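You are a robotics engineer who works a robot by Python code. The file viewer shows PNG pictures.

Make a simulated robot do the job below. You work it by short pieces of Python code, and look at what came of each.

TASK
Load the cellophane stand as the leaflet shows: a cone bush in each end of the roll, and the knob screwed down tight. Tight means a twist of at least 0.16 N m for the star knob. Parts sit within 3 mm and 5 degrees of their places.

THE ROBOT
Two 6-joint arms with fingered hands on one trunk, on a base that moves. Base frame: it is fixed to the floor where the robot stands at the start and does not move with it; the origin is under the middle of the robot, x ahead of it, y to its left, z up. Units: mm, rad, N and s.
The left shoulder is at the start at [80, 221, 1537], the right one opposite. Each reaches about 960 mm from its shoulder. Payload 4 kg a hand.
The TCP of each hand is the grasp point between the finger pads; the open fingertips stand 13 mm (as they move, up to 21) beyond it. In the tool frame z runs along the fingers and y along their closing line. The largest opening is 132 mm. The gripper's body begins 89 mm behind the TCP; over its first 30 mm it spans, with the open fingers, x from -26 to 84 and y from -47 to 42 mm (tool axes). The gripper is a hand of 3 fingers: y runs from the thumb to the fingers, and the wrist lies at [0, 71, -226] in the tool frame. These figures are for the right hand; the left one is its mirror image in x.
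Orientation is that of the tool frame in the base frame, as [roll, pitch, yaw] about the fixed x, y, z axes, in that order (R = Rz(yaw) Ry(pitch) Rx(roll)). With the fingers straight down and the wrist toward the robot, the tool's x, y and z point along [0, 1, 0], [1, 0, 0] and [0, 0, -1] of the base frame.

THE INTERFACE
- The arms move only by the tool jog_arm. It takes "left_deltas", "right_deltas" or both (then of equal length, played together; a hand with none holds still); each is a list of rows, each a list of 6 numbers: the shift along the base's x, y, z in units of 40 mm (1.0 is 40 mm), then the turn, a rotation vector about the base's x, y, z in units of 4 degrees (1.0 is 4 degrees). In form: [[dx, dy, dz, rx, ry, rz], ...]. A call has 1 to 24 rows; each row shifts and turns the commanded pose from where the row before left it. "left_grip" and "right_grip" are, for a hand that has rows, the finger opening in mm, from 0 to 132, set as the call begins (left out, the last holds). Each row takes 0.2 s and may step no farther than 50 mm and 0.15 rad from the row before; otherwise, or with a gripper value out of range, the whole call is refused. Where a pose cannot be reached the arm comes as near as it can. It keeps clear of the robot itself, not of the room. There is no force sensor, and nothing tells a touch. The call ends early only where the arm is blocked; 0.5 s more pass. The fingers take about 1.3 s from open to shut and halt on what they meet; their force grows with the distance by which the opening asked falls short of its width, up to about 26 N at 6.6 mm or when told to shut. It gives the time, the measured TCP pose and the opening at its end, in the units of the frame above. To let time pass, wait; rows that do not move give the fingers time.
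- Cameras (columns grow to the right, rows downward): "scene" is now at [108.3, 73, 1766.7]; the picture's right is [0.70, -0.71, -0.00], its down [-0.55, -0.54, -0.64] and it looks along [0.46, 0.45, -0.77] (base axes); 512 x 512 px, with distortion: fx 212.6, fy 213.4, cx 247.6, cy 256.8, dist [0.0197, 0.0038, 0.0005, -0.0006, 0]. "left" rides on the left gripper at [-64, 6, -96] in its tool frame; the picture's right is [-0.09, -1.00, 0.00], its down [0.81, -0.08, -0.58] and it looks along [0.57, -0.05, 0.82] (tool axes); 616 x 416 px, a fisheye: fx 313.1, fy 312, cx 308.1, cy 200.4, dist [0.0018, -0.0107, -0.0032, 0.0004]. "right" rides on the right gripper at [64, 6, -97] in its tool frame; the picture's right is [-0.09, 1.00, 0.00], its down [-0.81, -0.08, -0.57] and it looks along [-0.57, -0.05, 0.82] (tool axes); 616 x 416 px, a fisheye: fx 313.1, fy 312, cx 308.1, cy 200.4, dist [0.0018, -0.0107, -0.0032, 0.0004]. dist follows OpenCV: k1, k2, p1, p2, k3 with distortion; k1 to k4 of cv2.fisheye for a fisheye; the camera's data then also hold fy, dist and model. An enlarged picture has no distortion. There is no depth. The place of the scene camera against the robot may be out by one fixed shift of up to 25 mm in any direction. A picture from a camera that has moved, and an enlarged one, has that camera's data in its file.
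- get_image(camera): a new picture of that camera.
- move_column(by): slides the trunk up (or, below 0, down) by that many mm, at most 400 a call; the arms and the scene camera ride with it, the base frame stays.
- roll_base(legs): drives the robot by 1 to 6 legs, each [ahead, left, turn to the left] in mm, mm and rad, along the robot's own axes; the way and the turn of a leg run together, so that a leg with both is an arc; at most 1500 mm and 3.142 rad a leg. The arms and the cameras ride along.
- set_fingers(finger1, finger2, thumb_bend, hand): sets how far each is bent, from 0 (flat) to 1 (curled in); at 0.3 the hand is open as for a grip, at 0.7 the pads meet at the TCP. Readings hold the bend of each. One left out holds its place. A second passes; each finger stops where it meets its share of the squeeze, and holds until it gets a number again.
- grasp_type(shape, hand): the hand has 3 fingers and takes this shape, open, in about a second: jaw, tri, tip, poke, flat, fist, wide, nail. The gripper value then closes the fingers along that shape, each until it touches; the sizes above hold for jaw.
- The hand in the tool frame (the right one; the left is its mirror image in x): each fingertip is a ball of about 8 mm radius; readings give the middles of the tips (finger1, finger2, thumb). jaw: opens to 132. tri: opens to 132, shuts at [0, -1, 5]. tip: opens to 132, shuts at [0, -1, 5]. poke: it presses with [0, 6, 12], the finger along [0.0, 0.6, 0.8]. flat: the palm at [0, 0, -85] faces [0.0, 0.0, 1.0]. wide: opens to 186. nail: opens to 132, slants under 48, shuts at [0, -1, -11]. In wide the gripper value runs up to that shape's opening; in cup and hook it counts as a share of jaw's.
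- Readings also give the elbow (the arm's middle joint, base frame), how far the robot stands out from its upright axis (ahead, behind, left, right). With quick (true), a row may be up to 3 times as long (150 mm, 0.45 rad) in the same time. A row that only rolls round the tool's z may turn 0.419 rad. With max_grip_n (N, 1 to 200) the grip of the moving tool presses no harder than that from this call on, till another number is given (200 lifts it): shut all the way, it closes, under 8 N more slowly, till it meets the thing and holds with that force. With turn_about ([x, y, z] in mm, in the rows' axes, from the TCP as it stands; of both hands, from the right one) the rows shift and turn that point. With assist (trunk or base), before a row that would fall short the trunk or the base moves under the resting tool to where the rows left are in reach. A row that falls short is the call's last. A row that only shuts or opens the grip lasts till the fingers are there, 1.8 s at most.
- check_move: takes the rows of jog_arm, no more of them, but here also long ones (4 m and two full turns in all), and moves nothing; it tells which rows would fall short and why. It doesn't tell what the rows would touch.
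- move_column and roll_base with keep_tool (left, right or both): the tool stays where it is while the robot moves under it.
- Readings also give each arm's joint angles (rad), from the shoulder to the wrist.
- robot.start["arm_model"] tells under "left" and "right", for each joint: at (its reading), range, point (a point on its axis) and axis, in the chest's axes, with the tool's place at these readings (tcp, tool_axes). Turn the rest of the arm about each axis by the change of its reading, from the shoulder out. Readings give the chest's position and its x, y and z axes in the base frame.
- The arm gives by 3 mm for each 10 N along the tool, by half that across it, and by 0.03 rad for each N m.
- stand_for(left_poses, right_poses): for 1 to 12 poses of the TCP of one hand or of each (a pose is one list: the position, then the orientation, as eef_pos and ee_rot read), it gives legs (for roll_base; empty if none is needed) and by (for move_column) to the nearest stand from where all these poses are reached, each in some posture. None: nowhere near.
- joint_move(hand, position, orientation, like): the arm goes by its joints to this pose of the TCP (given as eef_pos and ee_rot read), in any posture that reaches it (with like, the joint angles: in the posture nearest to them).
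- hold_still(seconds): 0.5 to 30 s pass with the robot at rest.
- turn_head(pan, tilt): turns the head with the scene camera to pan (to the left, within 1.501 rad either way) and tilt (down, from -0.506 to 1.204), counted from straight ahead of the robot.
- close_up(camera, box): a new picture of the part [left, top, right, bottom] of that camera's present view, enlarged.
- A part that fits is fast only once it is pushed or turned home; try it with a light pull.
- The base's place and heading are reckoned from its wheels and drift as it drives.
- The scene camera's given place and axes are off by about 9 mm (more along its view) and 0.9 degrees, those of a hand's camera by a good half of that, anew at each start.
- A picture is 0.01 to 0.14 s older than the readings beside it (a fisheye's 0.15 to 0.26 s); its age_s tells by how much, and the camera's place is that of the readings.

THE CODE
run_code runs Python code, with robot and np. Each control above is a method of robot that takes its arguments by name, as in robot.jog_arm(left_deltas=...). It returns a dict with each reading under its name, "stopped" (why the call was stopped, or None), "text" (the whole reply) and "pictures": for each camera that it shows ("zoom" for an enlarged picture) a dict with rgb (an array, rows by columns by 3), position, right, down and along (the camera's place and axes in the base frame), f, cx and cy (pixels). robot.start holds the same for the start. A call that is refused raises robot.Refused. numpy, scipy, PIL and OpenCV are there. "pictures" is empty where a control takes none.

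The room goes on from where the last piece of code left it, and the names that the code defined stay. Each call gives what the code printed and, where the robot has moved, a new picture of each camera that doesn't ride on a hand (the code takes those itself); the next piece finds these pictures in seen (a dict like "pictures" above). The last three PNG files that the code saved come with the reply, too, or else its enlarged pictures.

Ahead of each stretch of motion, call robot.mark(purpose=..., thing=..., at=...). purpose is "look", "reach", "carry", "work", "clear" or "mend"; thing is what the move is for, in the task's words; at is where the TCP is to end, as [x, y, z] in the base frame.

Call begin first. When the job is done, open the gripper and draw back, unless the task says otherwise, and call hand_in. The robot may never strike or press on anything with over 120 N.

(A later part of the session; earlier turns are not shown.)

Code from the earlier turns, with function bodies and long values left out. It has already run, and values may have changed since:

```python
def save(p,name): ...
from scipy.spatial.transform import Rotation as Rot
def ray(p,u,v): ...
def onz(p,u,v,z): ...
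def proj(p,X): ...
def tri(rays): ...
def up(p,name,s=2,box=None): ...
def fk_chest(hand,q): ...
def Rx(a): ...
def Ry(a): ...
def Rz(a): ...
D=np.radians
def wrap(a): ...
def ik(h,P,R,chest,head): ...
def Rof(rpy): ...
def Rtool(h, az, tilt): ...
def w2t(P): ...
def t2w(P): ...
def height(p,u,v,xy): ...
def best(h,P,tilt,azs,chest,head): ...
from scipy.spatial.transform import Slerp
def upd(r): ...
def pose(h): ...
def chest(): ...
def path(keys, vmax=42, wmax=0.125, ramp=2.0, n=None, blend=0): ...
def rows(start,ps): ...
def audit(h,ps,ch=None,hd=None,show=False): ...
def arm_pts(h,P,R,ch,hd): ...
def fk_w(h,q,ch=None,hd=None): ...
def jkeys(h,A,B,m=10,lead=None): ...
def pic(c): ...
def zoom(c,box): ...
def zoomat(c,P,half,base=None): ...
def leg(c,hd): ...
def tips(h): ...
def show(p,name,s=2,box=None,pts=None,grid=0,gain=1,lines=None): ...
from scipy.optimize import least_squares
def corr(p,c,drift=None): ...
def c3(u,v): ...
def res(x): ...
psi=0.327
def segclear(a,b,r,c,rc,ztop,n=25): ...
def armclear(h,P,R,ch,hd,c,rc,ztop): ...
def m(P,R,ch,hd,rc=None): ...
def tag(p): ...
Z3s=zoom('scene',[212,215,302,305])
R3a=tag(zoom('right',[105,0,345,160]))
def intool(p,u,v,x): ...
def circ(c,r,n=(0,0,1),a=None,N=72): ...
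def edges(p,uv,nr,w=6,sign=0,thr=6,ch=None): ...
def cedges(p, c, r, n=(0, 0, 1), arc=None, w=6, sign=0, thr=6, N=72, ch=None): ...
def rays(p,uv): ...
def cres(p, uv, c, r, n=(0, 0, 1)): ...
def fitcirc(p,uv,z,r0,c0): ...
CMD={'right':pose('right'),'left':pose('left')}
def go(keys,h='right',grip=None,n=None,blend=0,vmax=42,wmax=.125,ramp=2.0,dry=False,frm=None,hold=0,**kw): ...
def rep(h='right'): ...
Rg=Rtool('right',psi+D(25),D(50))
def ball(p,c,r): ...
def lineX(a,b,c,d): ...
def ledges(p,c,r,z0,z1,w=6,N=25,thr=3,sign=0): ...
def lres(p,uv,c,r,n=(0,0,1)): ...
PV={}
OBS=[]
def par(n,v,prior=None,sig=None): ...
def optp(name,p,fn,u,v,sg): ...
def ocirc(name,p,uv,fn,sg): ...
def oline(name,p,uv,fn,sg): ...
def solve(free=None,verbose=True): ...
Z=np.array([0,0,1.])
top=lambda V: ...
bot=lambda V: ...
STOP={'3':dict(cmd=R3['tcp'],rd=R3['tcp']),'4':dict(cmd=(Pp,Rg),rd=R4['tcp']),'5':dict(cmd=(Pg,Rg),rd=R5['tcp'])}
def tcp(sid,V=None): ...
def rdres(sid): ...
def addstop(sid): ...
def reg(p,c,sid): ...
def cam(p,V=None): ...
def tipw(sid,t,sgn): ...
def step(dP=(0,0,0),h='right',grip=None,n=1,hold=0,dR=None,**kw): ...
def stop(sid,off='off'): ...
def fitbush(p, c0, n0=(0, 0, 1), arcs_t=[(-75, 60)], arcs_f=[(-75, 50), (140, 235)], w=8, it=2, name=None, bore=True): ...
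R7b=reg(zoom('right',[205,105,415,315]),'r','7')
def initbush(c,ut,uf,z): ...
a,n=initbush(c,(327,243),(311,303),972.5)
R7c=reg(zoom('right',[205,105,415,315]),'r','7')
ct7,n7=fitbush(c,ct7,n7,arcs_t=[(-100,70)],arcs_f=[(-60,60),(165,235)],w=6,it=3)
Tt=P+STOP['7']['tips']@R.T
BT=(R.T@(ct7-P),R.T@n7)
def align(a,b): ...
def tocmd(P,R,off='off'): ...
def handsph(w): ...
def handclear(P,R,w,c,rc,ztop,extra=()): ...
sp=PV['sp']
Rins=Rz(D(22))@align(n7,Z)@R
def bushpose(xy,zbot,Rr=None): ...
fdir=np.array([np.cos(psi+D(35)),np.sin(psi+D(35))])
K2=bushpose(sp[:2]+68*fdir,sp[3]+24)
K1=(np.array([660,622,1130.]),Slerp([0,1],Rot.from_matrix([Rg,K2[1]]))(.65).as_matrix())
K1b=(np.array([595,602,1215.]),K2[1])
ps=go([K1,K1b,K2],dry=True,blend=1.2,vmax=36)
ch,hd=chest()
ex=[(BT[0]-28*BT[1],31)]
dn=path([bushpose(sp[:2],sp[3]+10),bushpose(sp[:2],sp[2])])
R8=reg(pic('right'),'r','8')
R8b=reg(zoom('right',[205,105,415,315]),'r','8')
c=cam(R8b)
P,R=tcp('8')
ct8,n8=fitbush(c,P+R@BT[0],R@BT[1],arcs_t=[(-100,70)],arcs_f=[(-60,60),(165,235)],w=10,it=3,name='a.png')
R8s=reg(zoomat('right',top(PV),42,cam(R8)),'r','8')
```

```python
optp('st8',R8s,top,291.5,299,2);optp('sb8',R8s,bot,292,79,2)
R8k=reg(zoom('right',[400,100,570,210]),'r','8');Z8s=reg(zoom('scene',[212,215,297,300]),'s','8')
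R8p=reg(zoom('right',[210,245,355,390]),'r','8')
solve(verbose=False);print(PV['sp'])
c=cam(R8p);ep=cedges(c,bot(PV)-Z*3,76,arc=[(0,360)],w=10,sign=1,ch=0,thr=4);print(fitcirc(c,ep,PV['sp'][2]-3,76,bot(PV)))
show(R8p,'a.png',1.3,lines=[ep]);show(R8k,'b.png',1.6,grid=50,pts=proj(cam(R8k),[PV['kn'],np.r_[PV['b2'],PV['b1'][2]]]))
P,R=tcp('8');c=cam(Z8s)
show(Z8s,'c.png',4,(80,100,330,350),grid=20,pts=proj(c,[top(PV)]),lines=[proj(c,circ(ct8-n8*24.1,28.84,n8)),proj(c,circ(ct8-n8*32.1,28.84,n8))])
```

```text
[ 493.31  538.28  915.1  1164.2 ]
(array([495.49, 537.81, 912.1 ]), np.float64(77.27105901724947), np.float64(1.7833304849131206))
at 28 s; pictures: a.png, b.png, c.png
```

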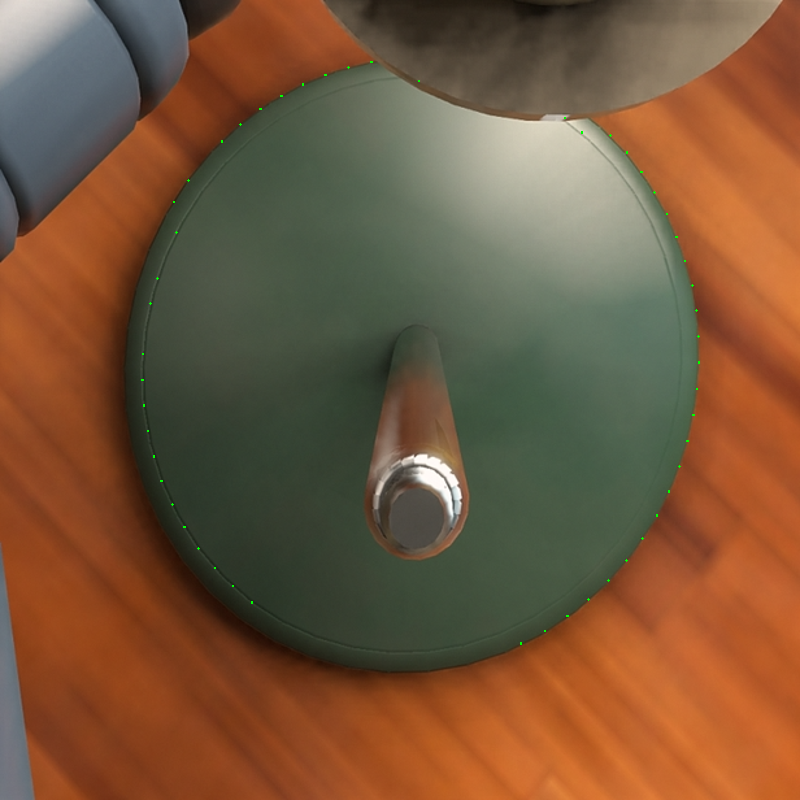

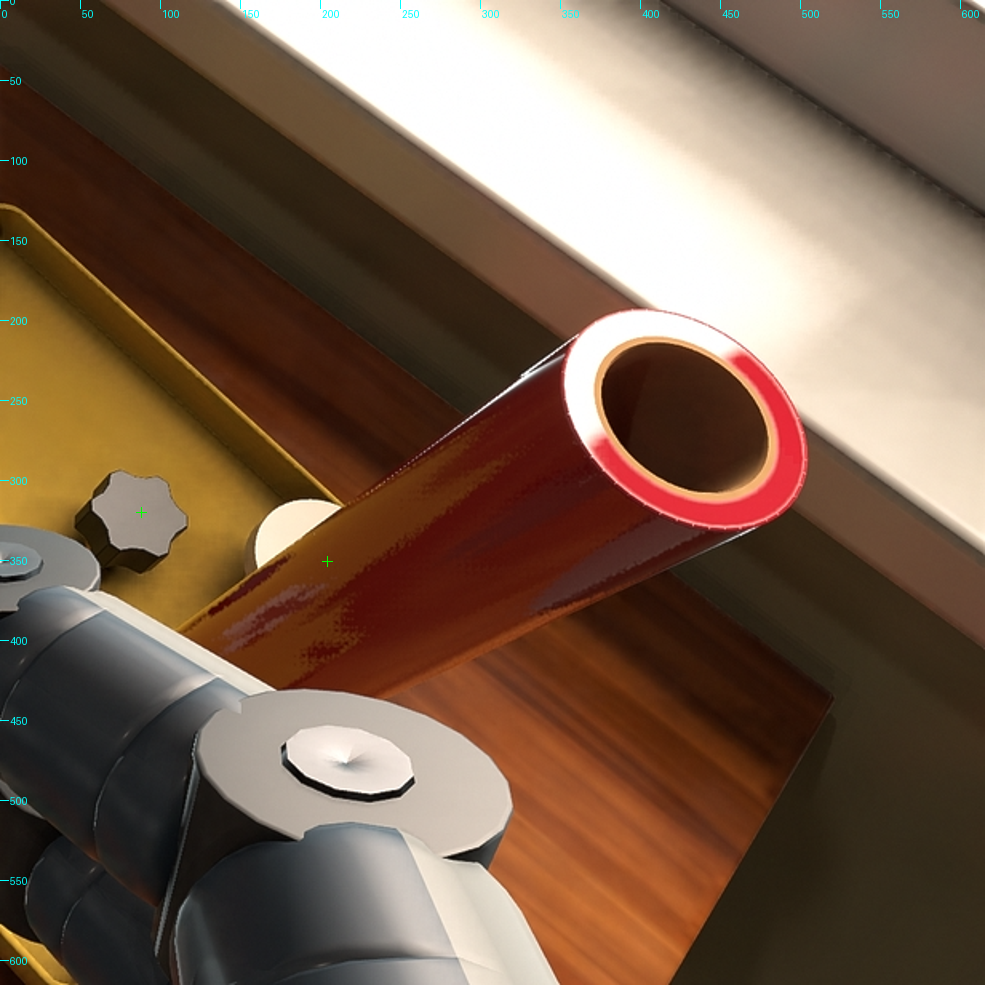

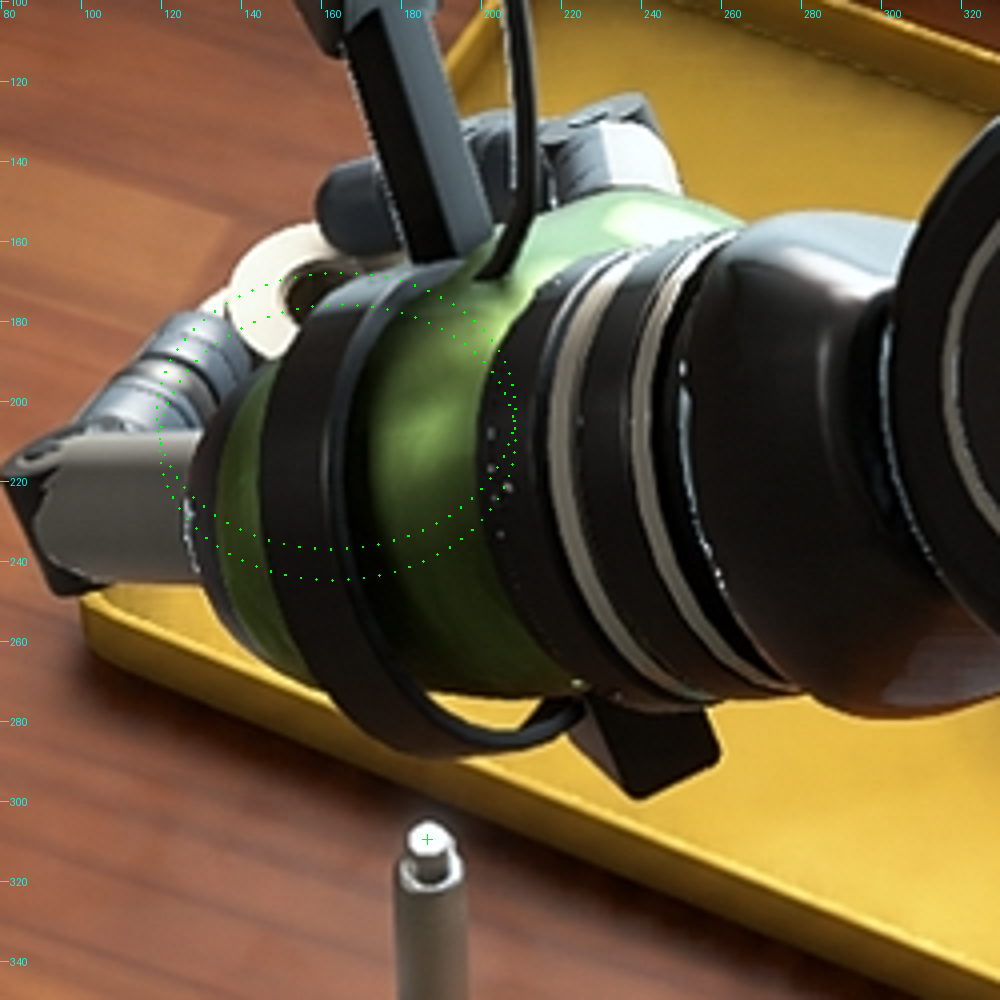

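```python
par('ro',[792,573,1125]);optp('rt3',Z3s,lambda V:V['ro'],385.7,67.7,.6);par('rr',[29.])
c=cam(R8k);c0=onz(c,427.5,262,1122);er8=cedges(c,c0,29,arc=[(-70,70),(115,245)],w=8,thr=4);ocirc('rt8',R8k,er8,lambda V:(V['ro'],V['rr'][0]),.4)
optp('kn8',R8k,lambda V:V['kn'],86.3,320.7,1);optp('st8s',Z8s,top,186.6,309.6,.6)
solve()
c=cam(R8b);P,R=tcp('8');ct8,n8=fitbush(c,P+R@BT[0],R@BT[1],arcs_t=[(-100,70)],arcs_f=[(-60,60),(165,235)],w=10,it=3)
BT=(R.T@(ct8-P),R.T@n8);sp=PV['sp']
Rins=align(n8,Z)@R
# own error of this stop is carried along, the move is short
e8=PV['nr8'][:3]*.5
def bushpose(xy,zbot):
    Pc,Rc=tocmd(np.r_[xy,zbot+32.]-Rins@BT[0]-e8,Rot.from_rotvec(-PV['nr8'][3:]).as_matrix()@Rins);return Pc,Rc
A=bushpose(sp[:2],sp[3]+12);Bp=bushpose(sp[:2],sp[3]-22)
print(CMD['right'][0],A[0],Bp[0])
ps=path([CMD['right'],A],vmax=20,ramp=1.5)+path([A,Bp],vmax=6,ramp=1)
def play(ps,h='right',grip=None,hold=0,**kw):
    audit(h,ps);rw=rows(CMD[h],ps)+[[0.]*6]*hold;ck=robot.check_move(**{h+'_deltas':rw})['text']
    if 'every row is in reach' not in ck: print('NOT MOVED',ck);return None
    if grip is not None: kw[h+'_grip']=grip
    r=upd(robot.jog_arm(**{h+'_deltas':rw},**kw));CMD[h]=ps[-1];rep(h);return r
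r=play(ps)
stop('9');R9b=reg(zoom('right',[205,105,415,315]),'r','9');c=cam(R9b);P,R=tcp('9')
ct9,n9=fitbush(c,P+R@BT[0],R@BT[1],arcs_t=[(-100,70)],arcs_f=[(-60,60),(165,235)],w=10,it=3)
print('in tool',R.T@(ct9-P),R.T@n9,BT)
show(R9b,'a.png',1.6,lines=[proj(c,circ(top(PV),3.2))])
```

```text
cr [-3.48 -0.67 -2.48 -0.18  0.33 -0.19] +- [0.42 0.46 1.29 0.09 0.09 0.13]
cs [ 30.24  -0.81 -16.86  -0.22   0.12   0.32] +- [1.87 3.26 3.4  0.17 0.11 0.2 ]
b1 [706.17 653.35 936.71] +- [0.73 0.7  1.27]
bd [15.44 28.85 24.1 ] +- [0.04 0.06 0.06]
kn [812.37 652.08 932.09] +- [2.18 1.21 2.63]
b2 [867.   599.35] +- [1.15 1.2 ]
sp [ 493.44  537.83  916.03 1163.3 ] +- [0.72 0.78 2.   1.87]
sr [5.94] +- [0.07]
tv [0.08] +- [0.32]
off [-0.35 -0.02 -0.07 -0.18 -0.05 -0.13] +- [0.44 0.48 0.47 0.08 0.08 0.08]
ro [ 794.74  573.49 1123.94] +- [2.4  0.96 2.16]
rr [28.62] +- [0.25]
res {'b1t3': 0.3, 'b1f3': 0.7, 'b1t4': 0.1, 'b1f4': 0.6, 'b1s3': 0.2, 'b1s4': 0.4, 'kns3': 0.7, 'kns4': 0.2, 'kn4': 0.1, 'b2': 0.0, 'st3': 0.2, 'st4': 0.5, 'sb3': 0.6, 'sb3r': 0.2, 'sl3': 0.7, 'rd3': 0.5, 'rd4': 0.6, 'rd5': 0.9, 'th4': 0.8, 'f14': 0.4, 'f24': 0.3, 'ths4': 0.8, 'f1s4': 0.9, 'ths3': 0.9, 'ths5': 0.2, 'f1s5': 1.0, 'kns5': 0.3, 'st5': 0.2, 'b1t5': 0.4, 'b1f5': 0.8, 'rd6': 0.5, 'rd7': 0.5, 'rd8': 0.9, 'st8': 0.7, 'sb8': 1.2, 'rt3': 0.2, 'rt8': 0.5, 'kn8': 0.4, 'st8s': 0.0}
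bush top [ 535.52  592.36 1214.82] tilt deg [-0.34 -0.28] med res 0.036 57 57 19
[ 532.65  590.11 1214.23] [ 491.22  535.6  1206.78] [ 491.22  535.6  1172.78]
right rows 12 margin 0.20 max joint step 0.05 end q [ 0.43 -0.28  0.    2.29  0.82 -1.45  0.98]
t 31.1 stopped None P [ 489.9  535.8 1172.9] err [-1.32  0.2   0.12] rot err deg [-0.22  0.03  0.19] w 15.0 [[12.5, 5.0, 4.7], [-12.2, 14.1, 4.0], [0.6, -14.8, 1.9]] chest [52.0, 157.6, 1577.4]
bush top [ 492.12  536.24 1180.15] tilt deg [ 0.77 -0.64] med res 0.192 13 8 3
in tool [ 6.39  1.98 -3.53] [ 0.78  0.17 -0.61] (array([2.05, 0.88, 2.  ]), array([ 0.78,  0.15, -0.61]))
at 31 s; pictures: scene, a.png
```

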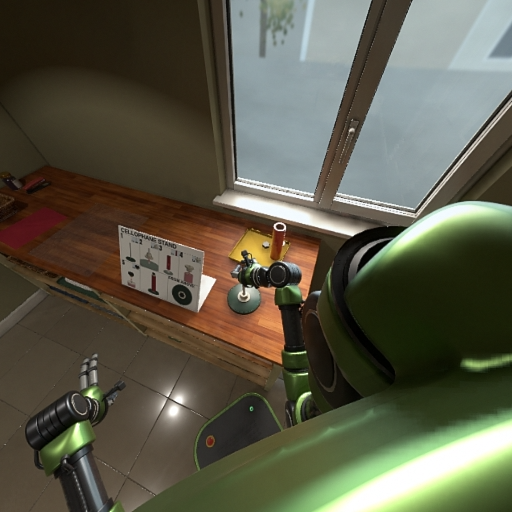

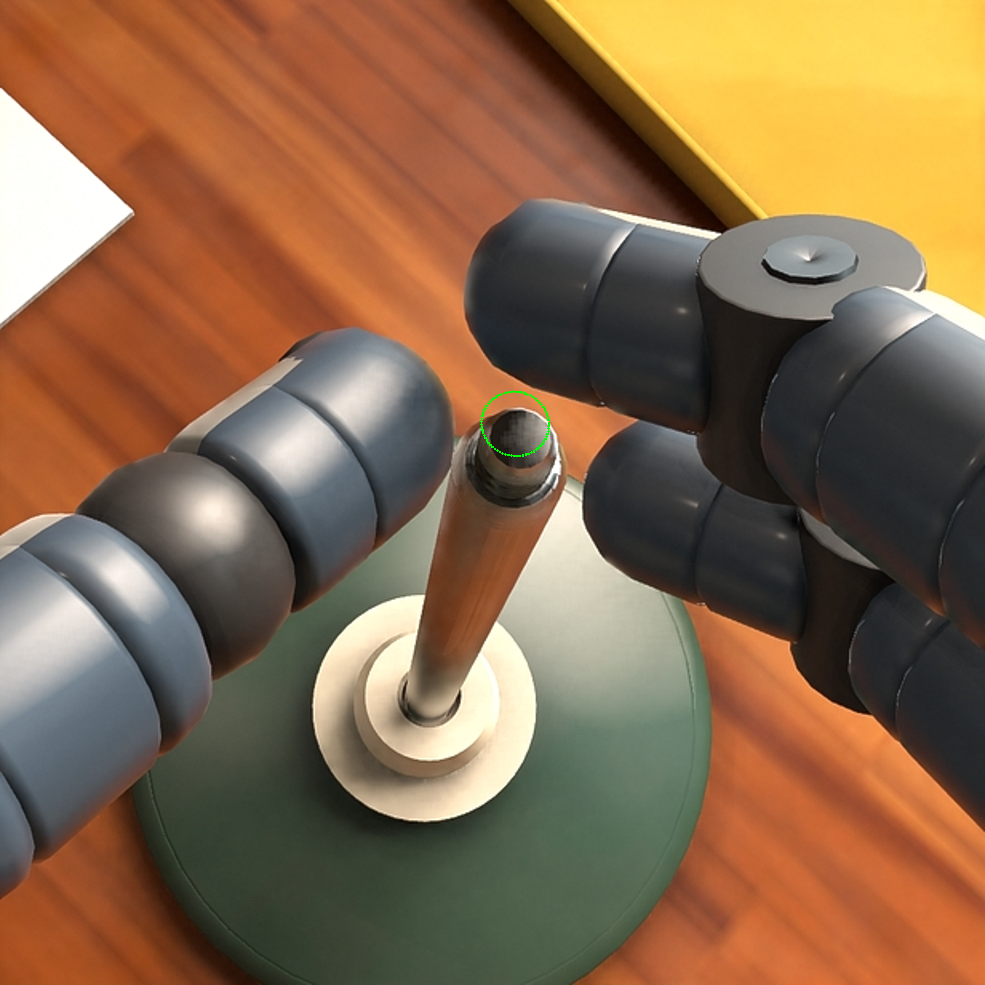

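```python
R9=reg(pic('right'),'r','9');R9c=reg(zoomat('right',bot(PV)+[0,0,20],40,cam(R9)),'r','9');c=cam(R9c)
cb,nb=fitbush(c,bot(PV)+[0,0,32],Z,arcs_t=[(-120,120)],arcs_f=[(-130,130)],w=14,it=3,bore=False,name='a.png')
print(PV['sp'])
Z9s=reg(zoom('scene',[202,245,287,330]),'s','9');c=cam(Z9s)
show(Z9s,'b.png',2,lines=[proj(c,circ(bot(PV)+[0,0,8],28.85)),proj(c,circ(bot(PV)+[0,0,32],15.4))])
show(R9,'c.png',1.5)
```

```text
bush top [494.49 537.54 949.54] tilt deg [-0.02 -0.13] med res 0.017 68 87 0
[ 493.44  537.83  916.03 1163.3 ]
at 31 s; pictures: a.png, b.png, c.png
```

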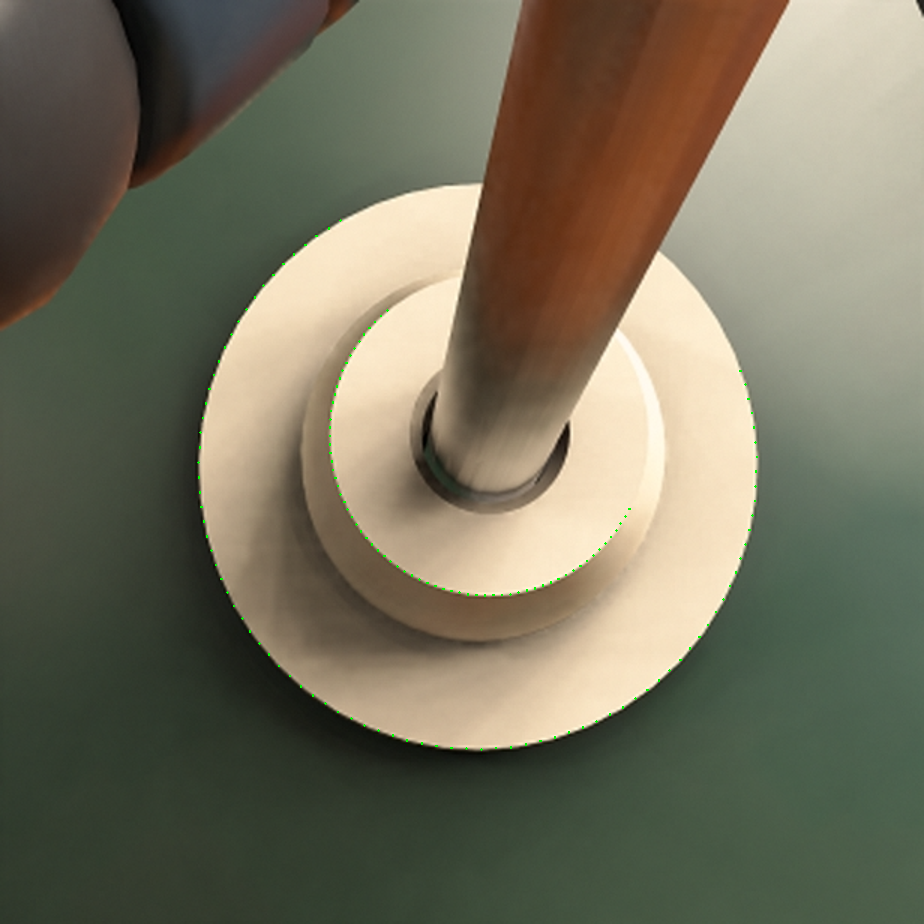

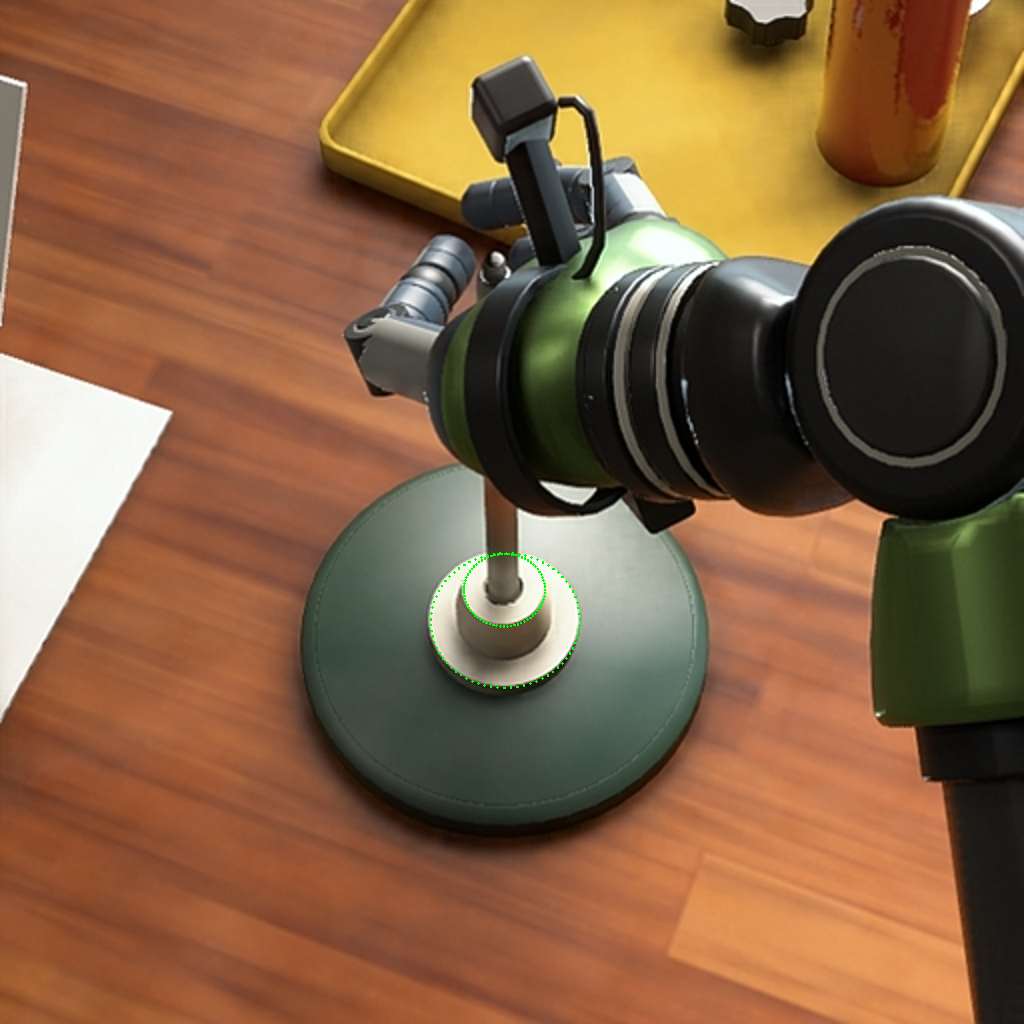

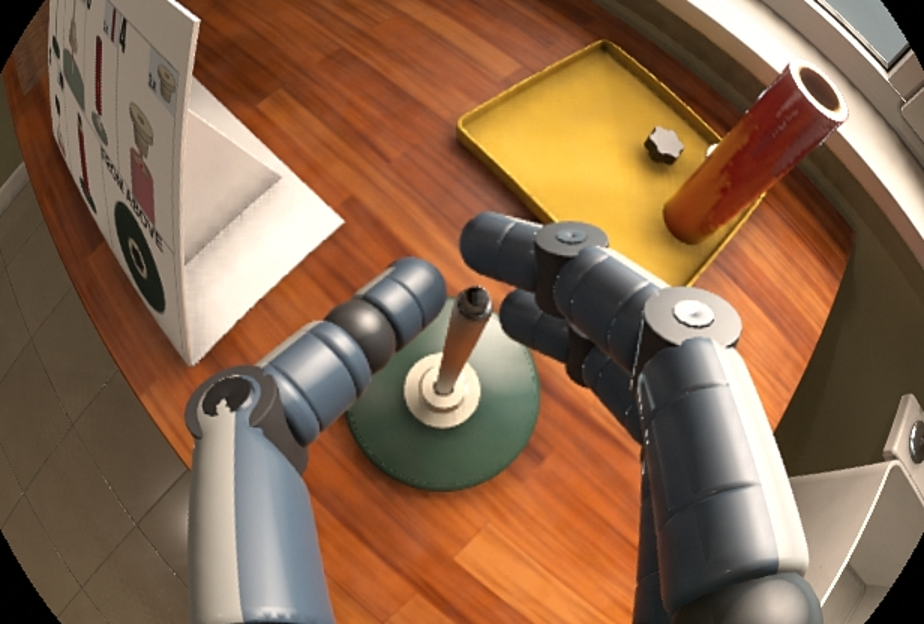

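```python
optp('st9',R9b,top,325,273.5,1)
c=cam(R9c);e9t=cedges(c,cb,15.44,arc=[(-120,120)],w=4,sign=-1,ch=2,thr=3);e9f=cedges(c,cb-Z*24.1,28.85,arc=[(-130,130)],w=4,sign=-1,ch=2,thr=3)
par('bs',[0,0,32.1],sig=[.5,.5,1.]);ocirc('bs9t',R9c,e9t,lambda V:(bot(V)+V['bs'],V['bd'][0]),.15);ocirc('bs9f',R9c,e9f,lambda V:(bot(V)+V['bs']-Z*V['bd'][2],V['bd'][1]),.15)
solve(verbose=False);sp=PV['sp'];ro=PV['ro'];print(sp,PV['bs'],ro,PV['b1'],PV['cr'][:3],np.degrees(PV['cr'][3:]))
ZR0=PV['b1'][2]-32.1;print('tray floor',ZR0,'roll length',ro[2]-ZR0)
Rr=Rtool('right',psi+D(12),D(90));HG=122
Gr=tocmd(np.r_[ro[:2],ZR0+HG]-Rr@[0,0,3.5],Rr)
Pre=(Gr[0]-Rr[:,2]*80+[0,0,4],Gr[1])
P0,R0_=CMD['right'];sl=Slerp([0,1],Rot.from_matrix([R0_,Gr[1]]))
K=[(P0+[4,-4,30],sl(.1).as_matrix()),(t2w([290,190,1165]),sl(.55).as_matrix()),(t2w([375,175,1065]),sl(.92).as_matrix()),Pre]
ps=go(K,dry=True,blend=.9,vmax=36)
ch,hd=chest()
for P,R in ps: print(w2t(P),'hand %.0f arm %.0f roll %.0f'%(handclear(P,R,92,sp,6,sp[3]),armclear('right',P,R,ch,hd,sp,6,sp[3]),handclear(P,R,92,ro,29,1125)))
audit('right',path([Pre,Gr]))
for f in(45,55,60,65):
    Rq=Rtool('right',psi+D(f),D(90));print(f);audit('right',path([(np.r_[sp[:2],sp[3]+20+HG],Rq),(np.r_[sp[:2],sp[2]+8+HG],Rq)]))
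```

```text
[ 493.44  537.32  917.25 1161.29] [ 0.41  0.19 32.49] [ 793.61  573.52 1124.92] [705.96 653.46 937.01] [-3.54 -0.88 -2.86] [-0.22  0.32 -0.2 ]
tray floor 904.9054944502224 roll length 220.0161116630744
right rows 12 margin 0.23 max joint step 0.24 end q [ 0.65  0.01  0.    1.15  2.08 -0.74 -0.64]
[ 204.8   268.59 1183.72] hand 39 arm 188 roll 228
[ 215.02  258.18 1192.31] hand 28 arm 195 roll 222
[ 234.51  240.02 1190.08] hand 11 arm 196 roll 206
[ 258.01  218.83 1179.46] hand 10 arm 194 roll 186
[ 281.25  199.88 1166.96] hand 25 arm 191 roll 168
[ 303.62  188.42 1148.15] hand 39 arm 183 roll 149
[ 325.2   183.79 1123.59] hand 53 arm 173 roll 130
[ 346.67  180.   1098.33] hand 71 arm 166 roll 116
[ 368.76  178.05 1073.94] hand 82 arm 157 roll 102
[ 392.75  181.88 1052.32] hand 84 arm 145 roll 82
[ 412.65  188.58 1037.29] hand 87 arm 133 roll 64
[ 421.25  191.69 1030.95] hand 90 arm 129 roll 57
right rows 4 margin 0.57 max joint step 0.14 end q [ 0.67  0.28  0.    0.78  2.15 -0.81 -0.76]
45
right rows 9 margin 0.26 max joint step 0.13 end q [ 0.56 -0.32  0.    1.51  1.75 -1.15 -0.42]
55
right rows 9 margin 0.33 max joint step 0.13 end q [ 0.68 -0.24  0.    1.45  1.63 -1.42 -0.37]
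60
right rows 9 margin 0.37 max joint step 0.13 end q [ 0.71 -0.2   0.    1.41  1.58 -1.53 -0.36]
65
right rows 9 margin 0.36 max joint step 0.13 end q [ 0.74 -0.15  0.    1.36  1.54 -1.64 -0.36]
at 31 s; pictures: scene
```

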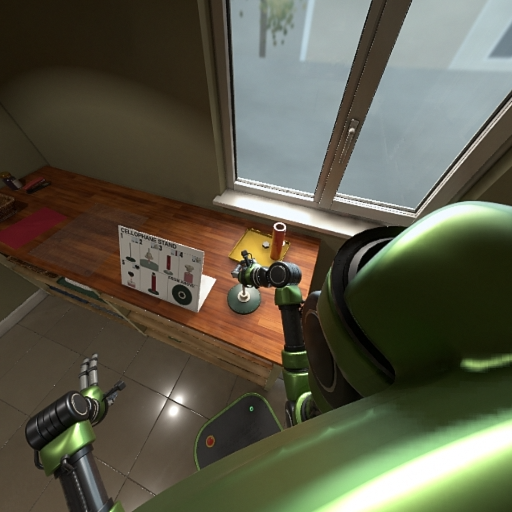

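```python
K=[(P0+[5,-5,40],sl(.1).as_matrix()),(t2w([280,190,1190]),sl(.5).as_matrix()),(t2w([375,172,1070]),sl(.92).as_matrix()),Pre]
ps=go(K,dry=True,blend=.9,vmax=36)
print([round(handclear(P,R,92,sp,6,sp[3])) for P,R in ps])
robot.mark(purpose='reach',thing='the roll',at=Gr[0].round().tolist())
r=play(ps,grip=90,max_grip_n=200)
stop('10');R10=reg(pic('right'),'r','10');c=cam(R10);ro=PV['ro']
R10b=reg(zoom('right',[180,40,440,300]),'r','10');c=cam(R10b)
el=ledges(c,ro,28.7,ZR0+10,ZR0+125,w=10,thr=3)
show(R10,'a.png',1.5);show(R10b,'b.png',1.5,lines=[el,proj(c,circ(np.r_[ro[:2],ZR0],28.7))])
```

```text
right rows 13 margin 0.21 max joint step 0.23 end q [ 0.65  0.01  0.    1.15  2.08 -0.74 -0.64]
[39, 36, 28, 21, 32, 40, 46, 60, 77, 85, 86, 88, 90]
right rows 13 margin 0.21 max joint step 0.23 end q [ 0.65  0.01  0.    1.15  2.08 -0.74 -0.64]
t 34.7 stopped None P [ 722.4  531.  1031.1] err [0.04 0.16 0.15] rot err deg [-0.18  0.17  0.09] w 91.4 [[11.7, 53.3, 5.4], [-12.0, 53.1, 6.6], [0.1, -54.8, 5.0]] chest [52.2, 157.4, 1577.4]
at 35 s; pictures: scene, a.png, b.png
```

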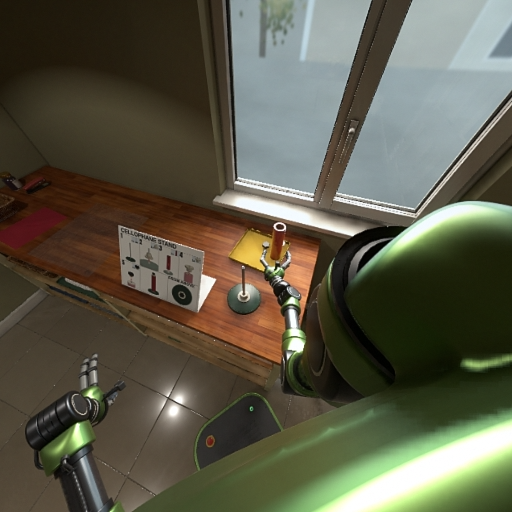

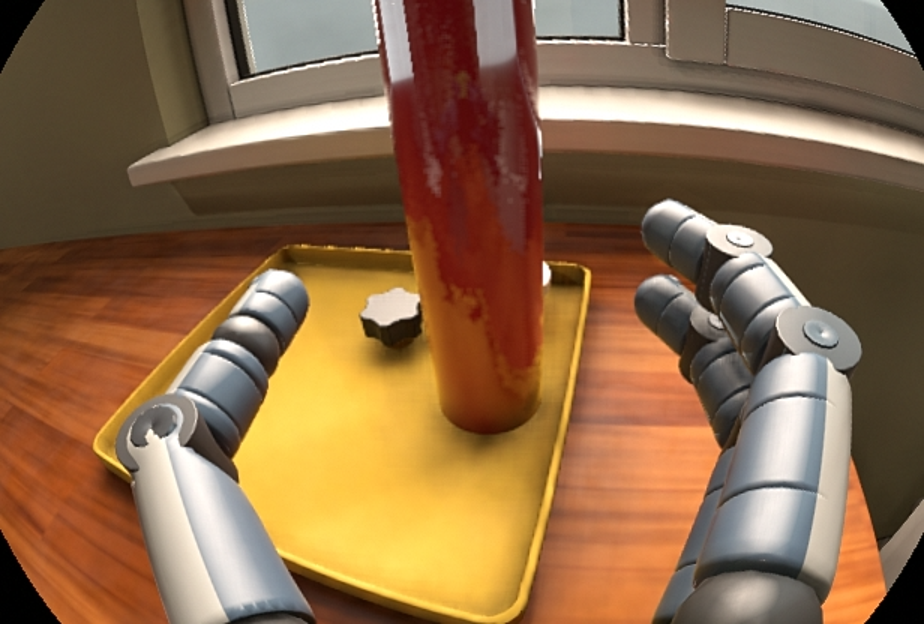

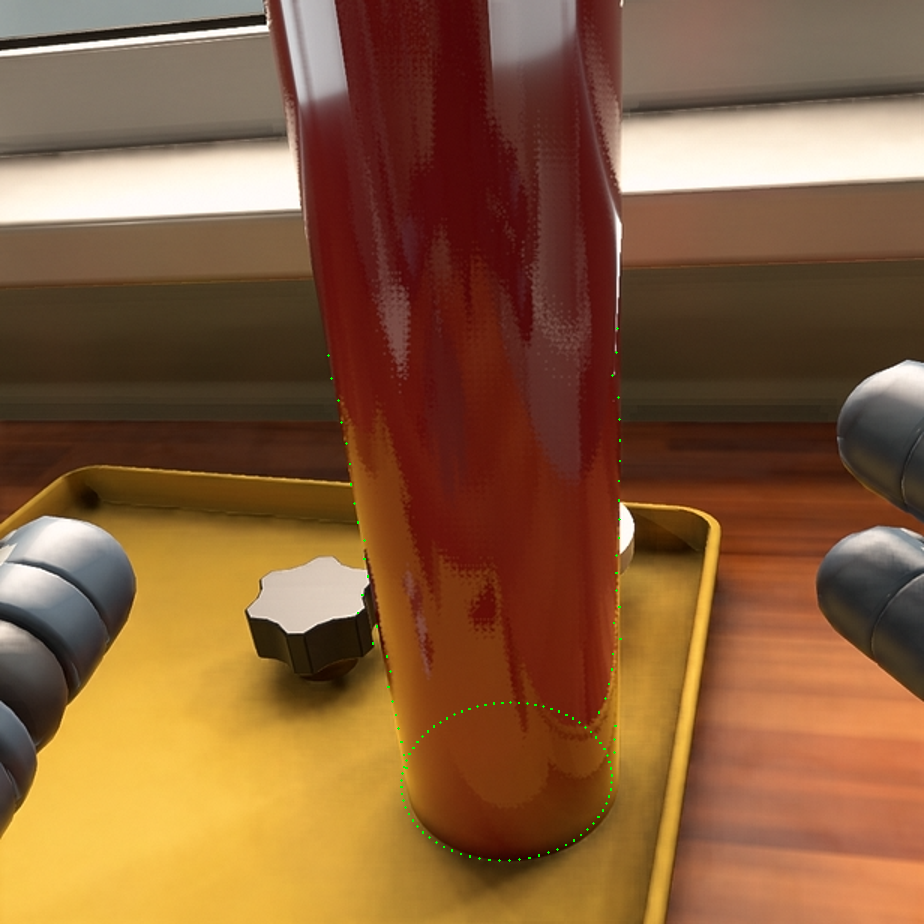

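```python
c=cam(R10b);c0=ro+np.r_[Rr[:2,1]*.9,0]
el=ledges(c,c0,28.9,ZR0+15,ZR0+190,w=5,thr=4,N=40);oline('rl10',R10b,el,lambda V:(V['ro'],V['rr'][0]),.5)
eb=cedges(c,np.r_[c0[:2],ZR0],28.9,arc=[(-60,60)],w=5,thr=3);ocirc('rb10',R10b,eb,lambda V:(np.r_[V['ro'][:2],V['b1'][2]-32.1],V['rr'][0]),.5)
c=cam(R3a);el3=ledges(c,c0,28.9,ZR0+15,ZR0+150,w=5,thr=4,N=25);oline('rl3',R3a,el3,lambda V:(V['ro'],V['rr'][0]),.7)
R10k=reg(zoomat('right',PV['kn']-Z*8,36,cam(R10)),'r','10')
solve(verbose=False);ro=PV['ro'];ZR0=PV['b1'][2]-32.1;print(ro,PV['rr'],PV['sp'],ZR0,PV['nr10'][:3],[(n,round(float(np.sqrt(np.mean(o(PV)**2))),1)) for n,o in OBS[-3:]])
Gr=tocmd(np.r_[ro[:2],ZR0+HG]-Rr@[0,-.4,4.3]-PV['nr10'][:3]*.5,Rr)
r=go([Gr],vmax=24,ramp=1.6,grip=80)
r=step(grip=0,max_grip_n=20,hold=0)
stop('11');R11=reg(pic('right'),'r','11');R11b=reg(zoom('right',[130,60,486,416]),'r','11')
def fitroll(p,c0,n0,hs=(-105,60),w=8,name=None,it=3):
    # c0: point on the axis at the height of the pinch
    x=np.r_[c0[:2],n0[0]/n0[2],n0[1]/n0[2]];rr=PV['rr'][0]
    for k in range(it):
        n=np.r_[x[2:],1];n/=np.linalg.norm(n);cc=np.r_[x[:2],c0[2]];v=cc-p['position'];v-=n*(v@n);L=np.linalg.norm(v);v/=L;t=np.cross(n,v);E=[]
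        for s in(1,-1):
            hh=np.linspace(*hs,50);base=cc+s*t*rr*np.sqrt(1-(rr/L)**2)-v*rr*rr/L
            uv=proj(p,base+hh[:,None]*n);tg=uv[-1]-uv[0];tg/=np.linalg.norm(tg);nr=np.tile([tg[1],-tg[0]],(len(uv),1))
            E.append(edges(p,uv,nr,w,0,3))
        E=np.vstack(E)
        s=least_squares(lambda x:lres(p,E,np.r_[x[:2],c0[2]],rr,np.r_[x[2:],1]),x,loss='cauchy',f_scale=.15,x_scale=[1,1,.01,.01]);x=s.x;w=max(3,w/2)
    n=np.r_[x[2:],1];n/=np.linalg.norm(n);print('roll axis',x[:2],'tilt deg',np.degrees(x[2:]),'med',np.median(np.abs(s.fun)).round(2),len(E))
    if name: show(p,name,1.5,lines=[E[np.abs(s.fun)<.4],proj(p,circ(np.r_[x[:2],c0[2]]-n*HG,rr,n))])
    return np.r_[x[:2],c0[2]],n
cr_,nr_=fitroll(cam(R11b),np.r_[ro[:2],ZR0+HG],Z,name='a.png');P,R=tcp('11');print('in tool',R.T@(cr_-P),R.T@nr_)
```

```text
[ 793.92  572.85 1124.72] [28.45] [ 493.63  537.47  917.22 1161.07] 904.7547466502715 [-0.07  0.23  0.15] [('rl10', 1.1), ('rb10', 0.2), ('rl3', 1.2)]
right rows 5 margin 0.57 max joint step 0.11 end q [ 0.67  0.27  0.    0.78  2.15 -0.81 -0.76]
t 36.2 stopped None P [ 791.3  570.2 1025.8] err [ 0.35  0.02 -0.89] rot err deg [-0.16  0.18  0.13] w 81.4 [[11.7, 47.7, 6.0], [-11.3, 47.5, 6.1], [0.8, -48.4, 4.7]] chest [53.0, 158.4, 1577.2]
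t 38.1 stopped None P [ 790.4  571.4 1024.8] err [-0.55  1.22 -1.89] rot err deg [-0.2   0.36  0.19] w 51.5 [[12.1, 34.8, 5.0], [-11.7, 35.3, 4.1], [0.0, -34.3, 3.1]] chest [53.0, 158.8, 1577.2]
roll axis [794.08 571.65] tilt deg [-1.42 -0.75] med 0.16 96
in tool [0.07 0.6  3.85] [ 1.   -0.   -0.03]
at 38 s; pictures: scene, a.png
```

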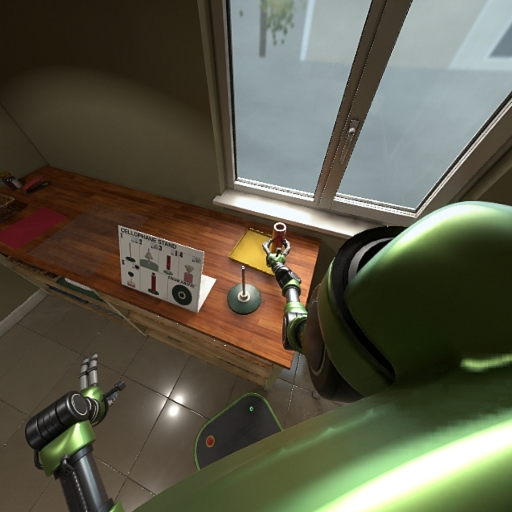

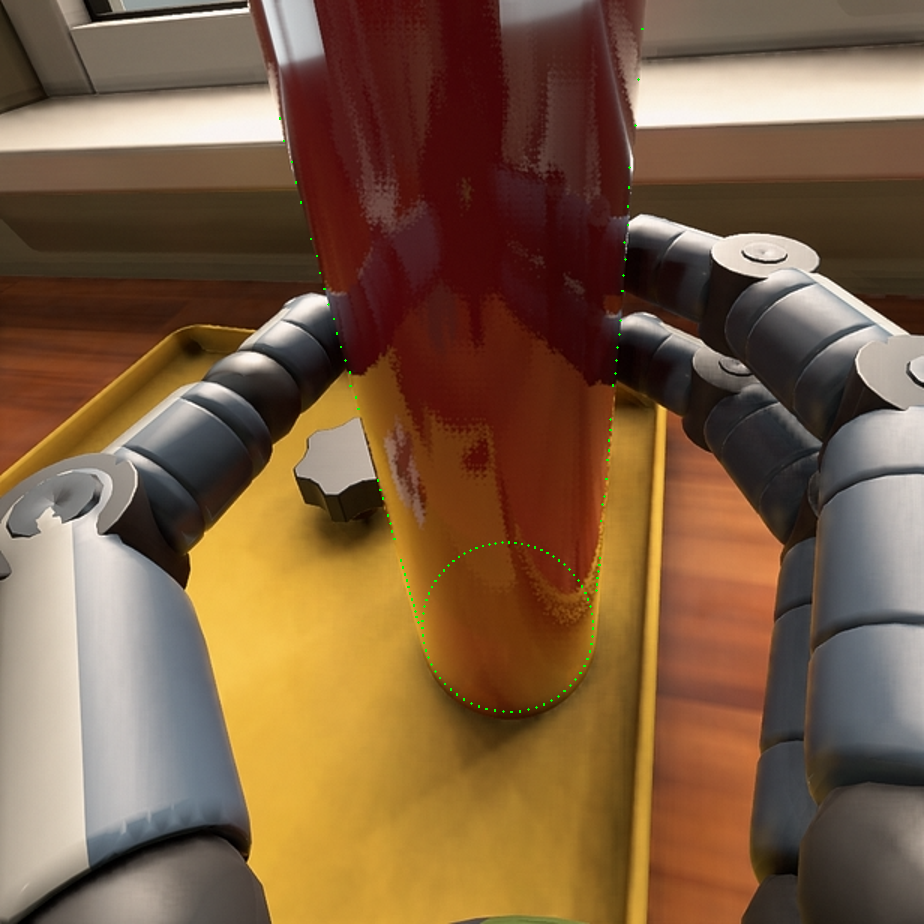

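```python
RT=(np.array([0,.3,3.5]),np.array([1.,0,0]))
Rq=Rtool('right',psi+D(55),D(90));sp=PV['sp']
A=tocmd(np.r_[sp[:2],sp[3]+20+HG]-Rq@RT[0],Rq);P0,R0_=CMD['right'];sl=Slerp([0,1],Rot.from_matrix([R0_,A[1]]))
K=[(P0+[-3,-3,55],R0_),(np.array([700,548,1250.]),sl(.45).as_matrix()),(np.array([590,538,1308.]),sl(.85).as_matrix()),A]
ps=go(K,dry=True,blend=1.1,vmax=34,ramp=2.5)
ch,hd=chest();ex=[(np.array([x,0,3.5]),29) for x in(-100,-60,-20)]
print([round(min(handclear(P,R,52,sp,6,sp[3],ex),armclear('right',P,R,ch,hd,sp,6,sp[3]))) for P,R in ps])
robot.mark(purpose='carry',thing='the roll onto the spindle and lower bush',at=[491,534,1047])
r=play(ps)
stop('12');R12=reg(pic('right'),'r','12');R12b=reg(zoom('right',[130,60,486,416]),'r','12');P,R=tcp('12');c=cam(R12b)
cr_,nr_=fitroll(c,P+R@RT[0],R@RT[1],name='a.png');print('in tool',R.T@(cr_-P),R.T@nr_)
R12c=reg(zoom('right',[255,270,385,400]),'r','12');c=cam(R12c)
show(R12c,'b.png',1.5,grid=50,lines=[proj(c,circ(P+R@RT[0]-Z*HG,28.5)),proj(c,circ(bot(PV)+Z*32.5,15.4))])
Z12s=reg(zoom('scene',[195,200,305,310]),'s','12');c=cam(Z12s);show(Z12s,'c.png',2,lines=[proj(c,circ(P+R@RT[0]-Z*HG,28.5)),proj(c,circ(P+R@RT[0]+Z*(220-HG),28.5))],pts=proj(c,top(PV)))
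```

```text
right rows 17 margin 0.29 max joint step 0.18 end q [ 0.69 -0.32  0.    2.27  1.52 -1.43  0.38]
[128, 127, 123, 123, 120, 115, 114, 117, 121, 125, 116, 91, 66, 42, 20, 14, 13]
right rows 17 margin 0.29 max joint step 0.18 end q [ 0.69 -0.32  0.    2.27  1.52 -1.43  0.38]
t 42.0 stopped None P [ 491.3  533.6 1303.2] err [-1.55 -0.57  0.12] rot err deg [-0.05  0.45 -0.24] w 51.9 [[12.1, 34.8, 5.0], [-11.7, 35.3, 4.1], [0.0, -34.3, 3.1]] chest [53.1, 159.1, 1576.9]
roll axis [494.8  538.24] tilt deg [-0.94 -1.22] med 0.16 98
in tool [0.   1.21 4.57] [ 1.   -0.01 -0.03]
at 42 s; pictures: scene, a.png, b.png, c.png
```

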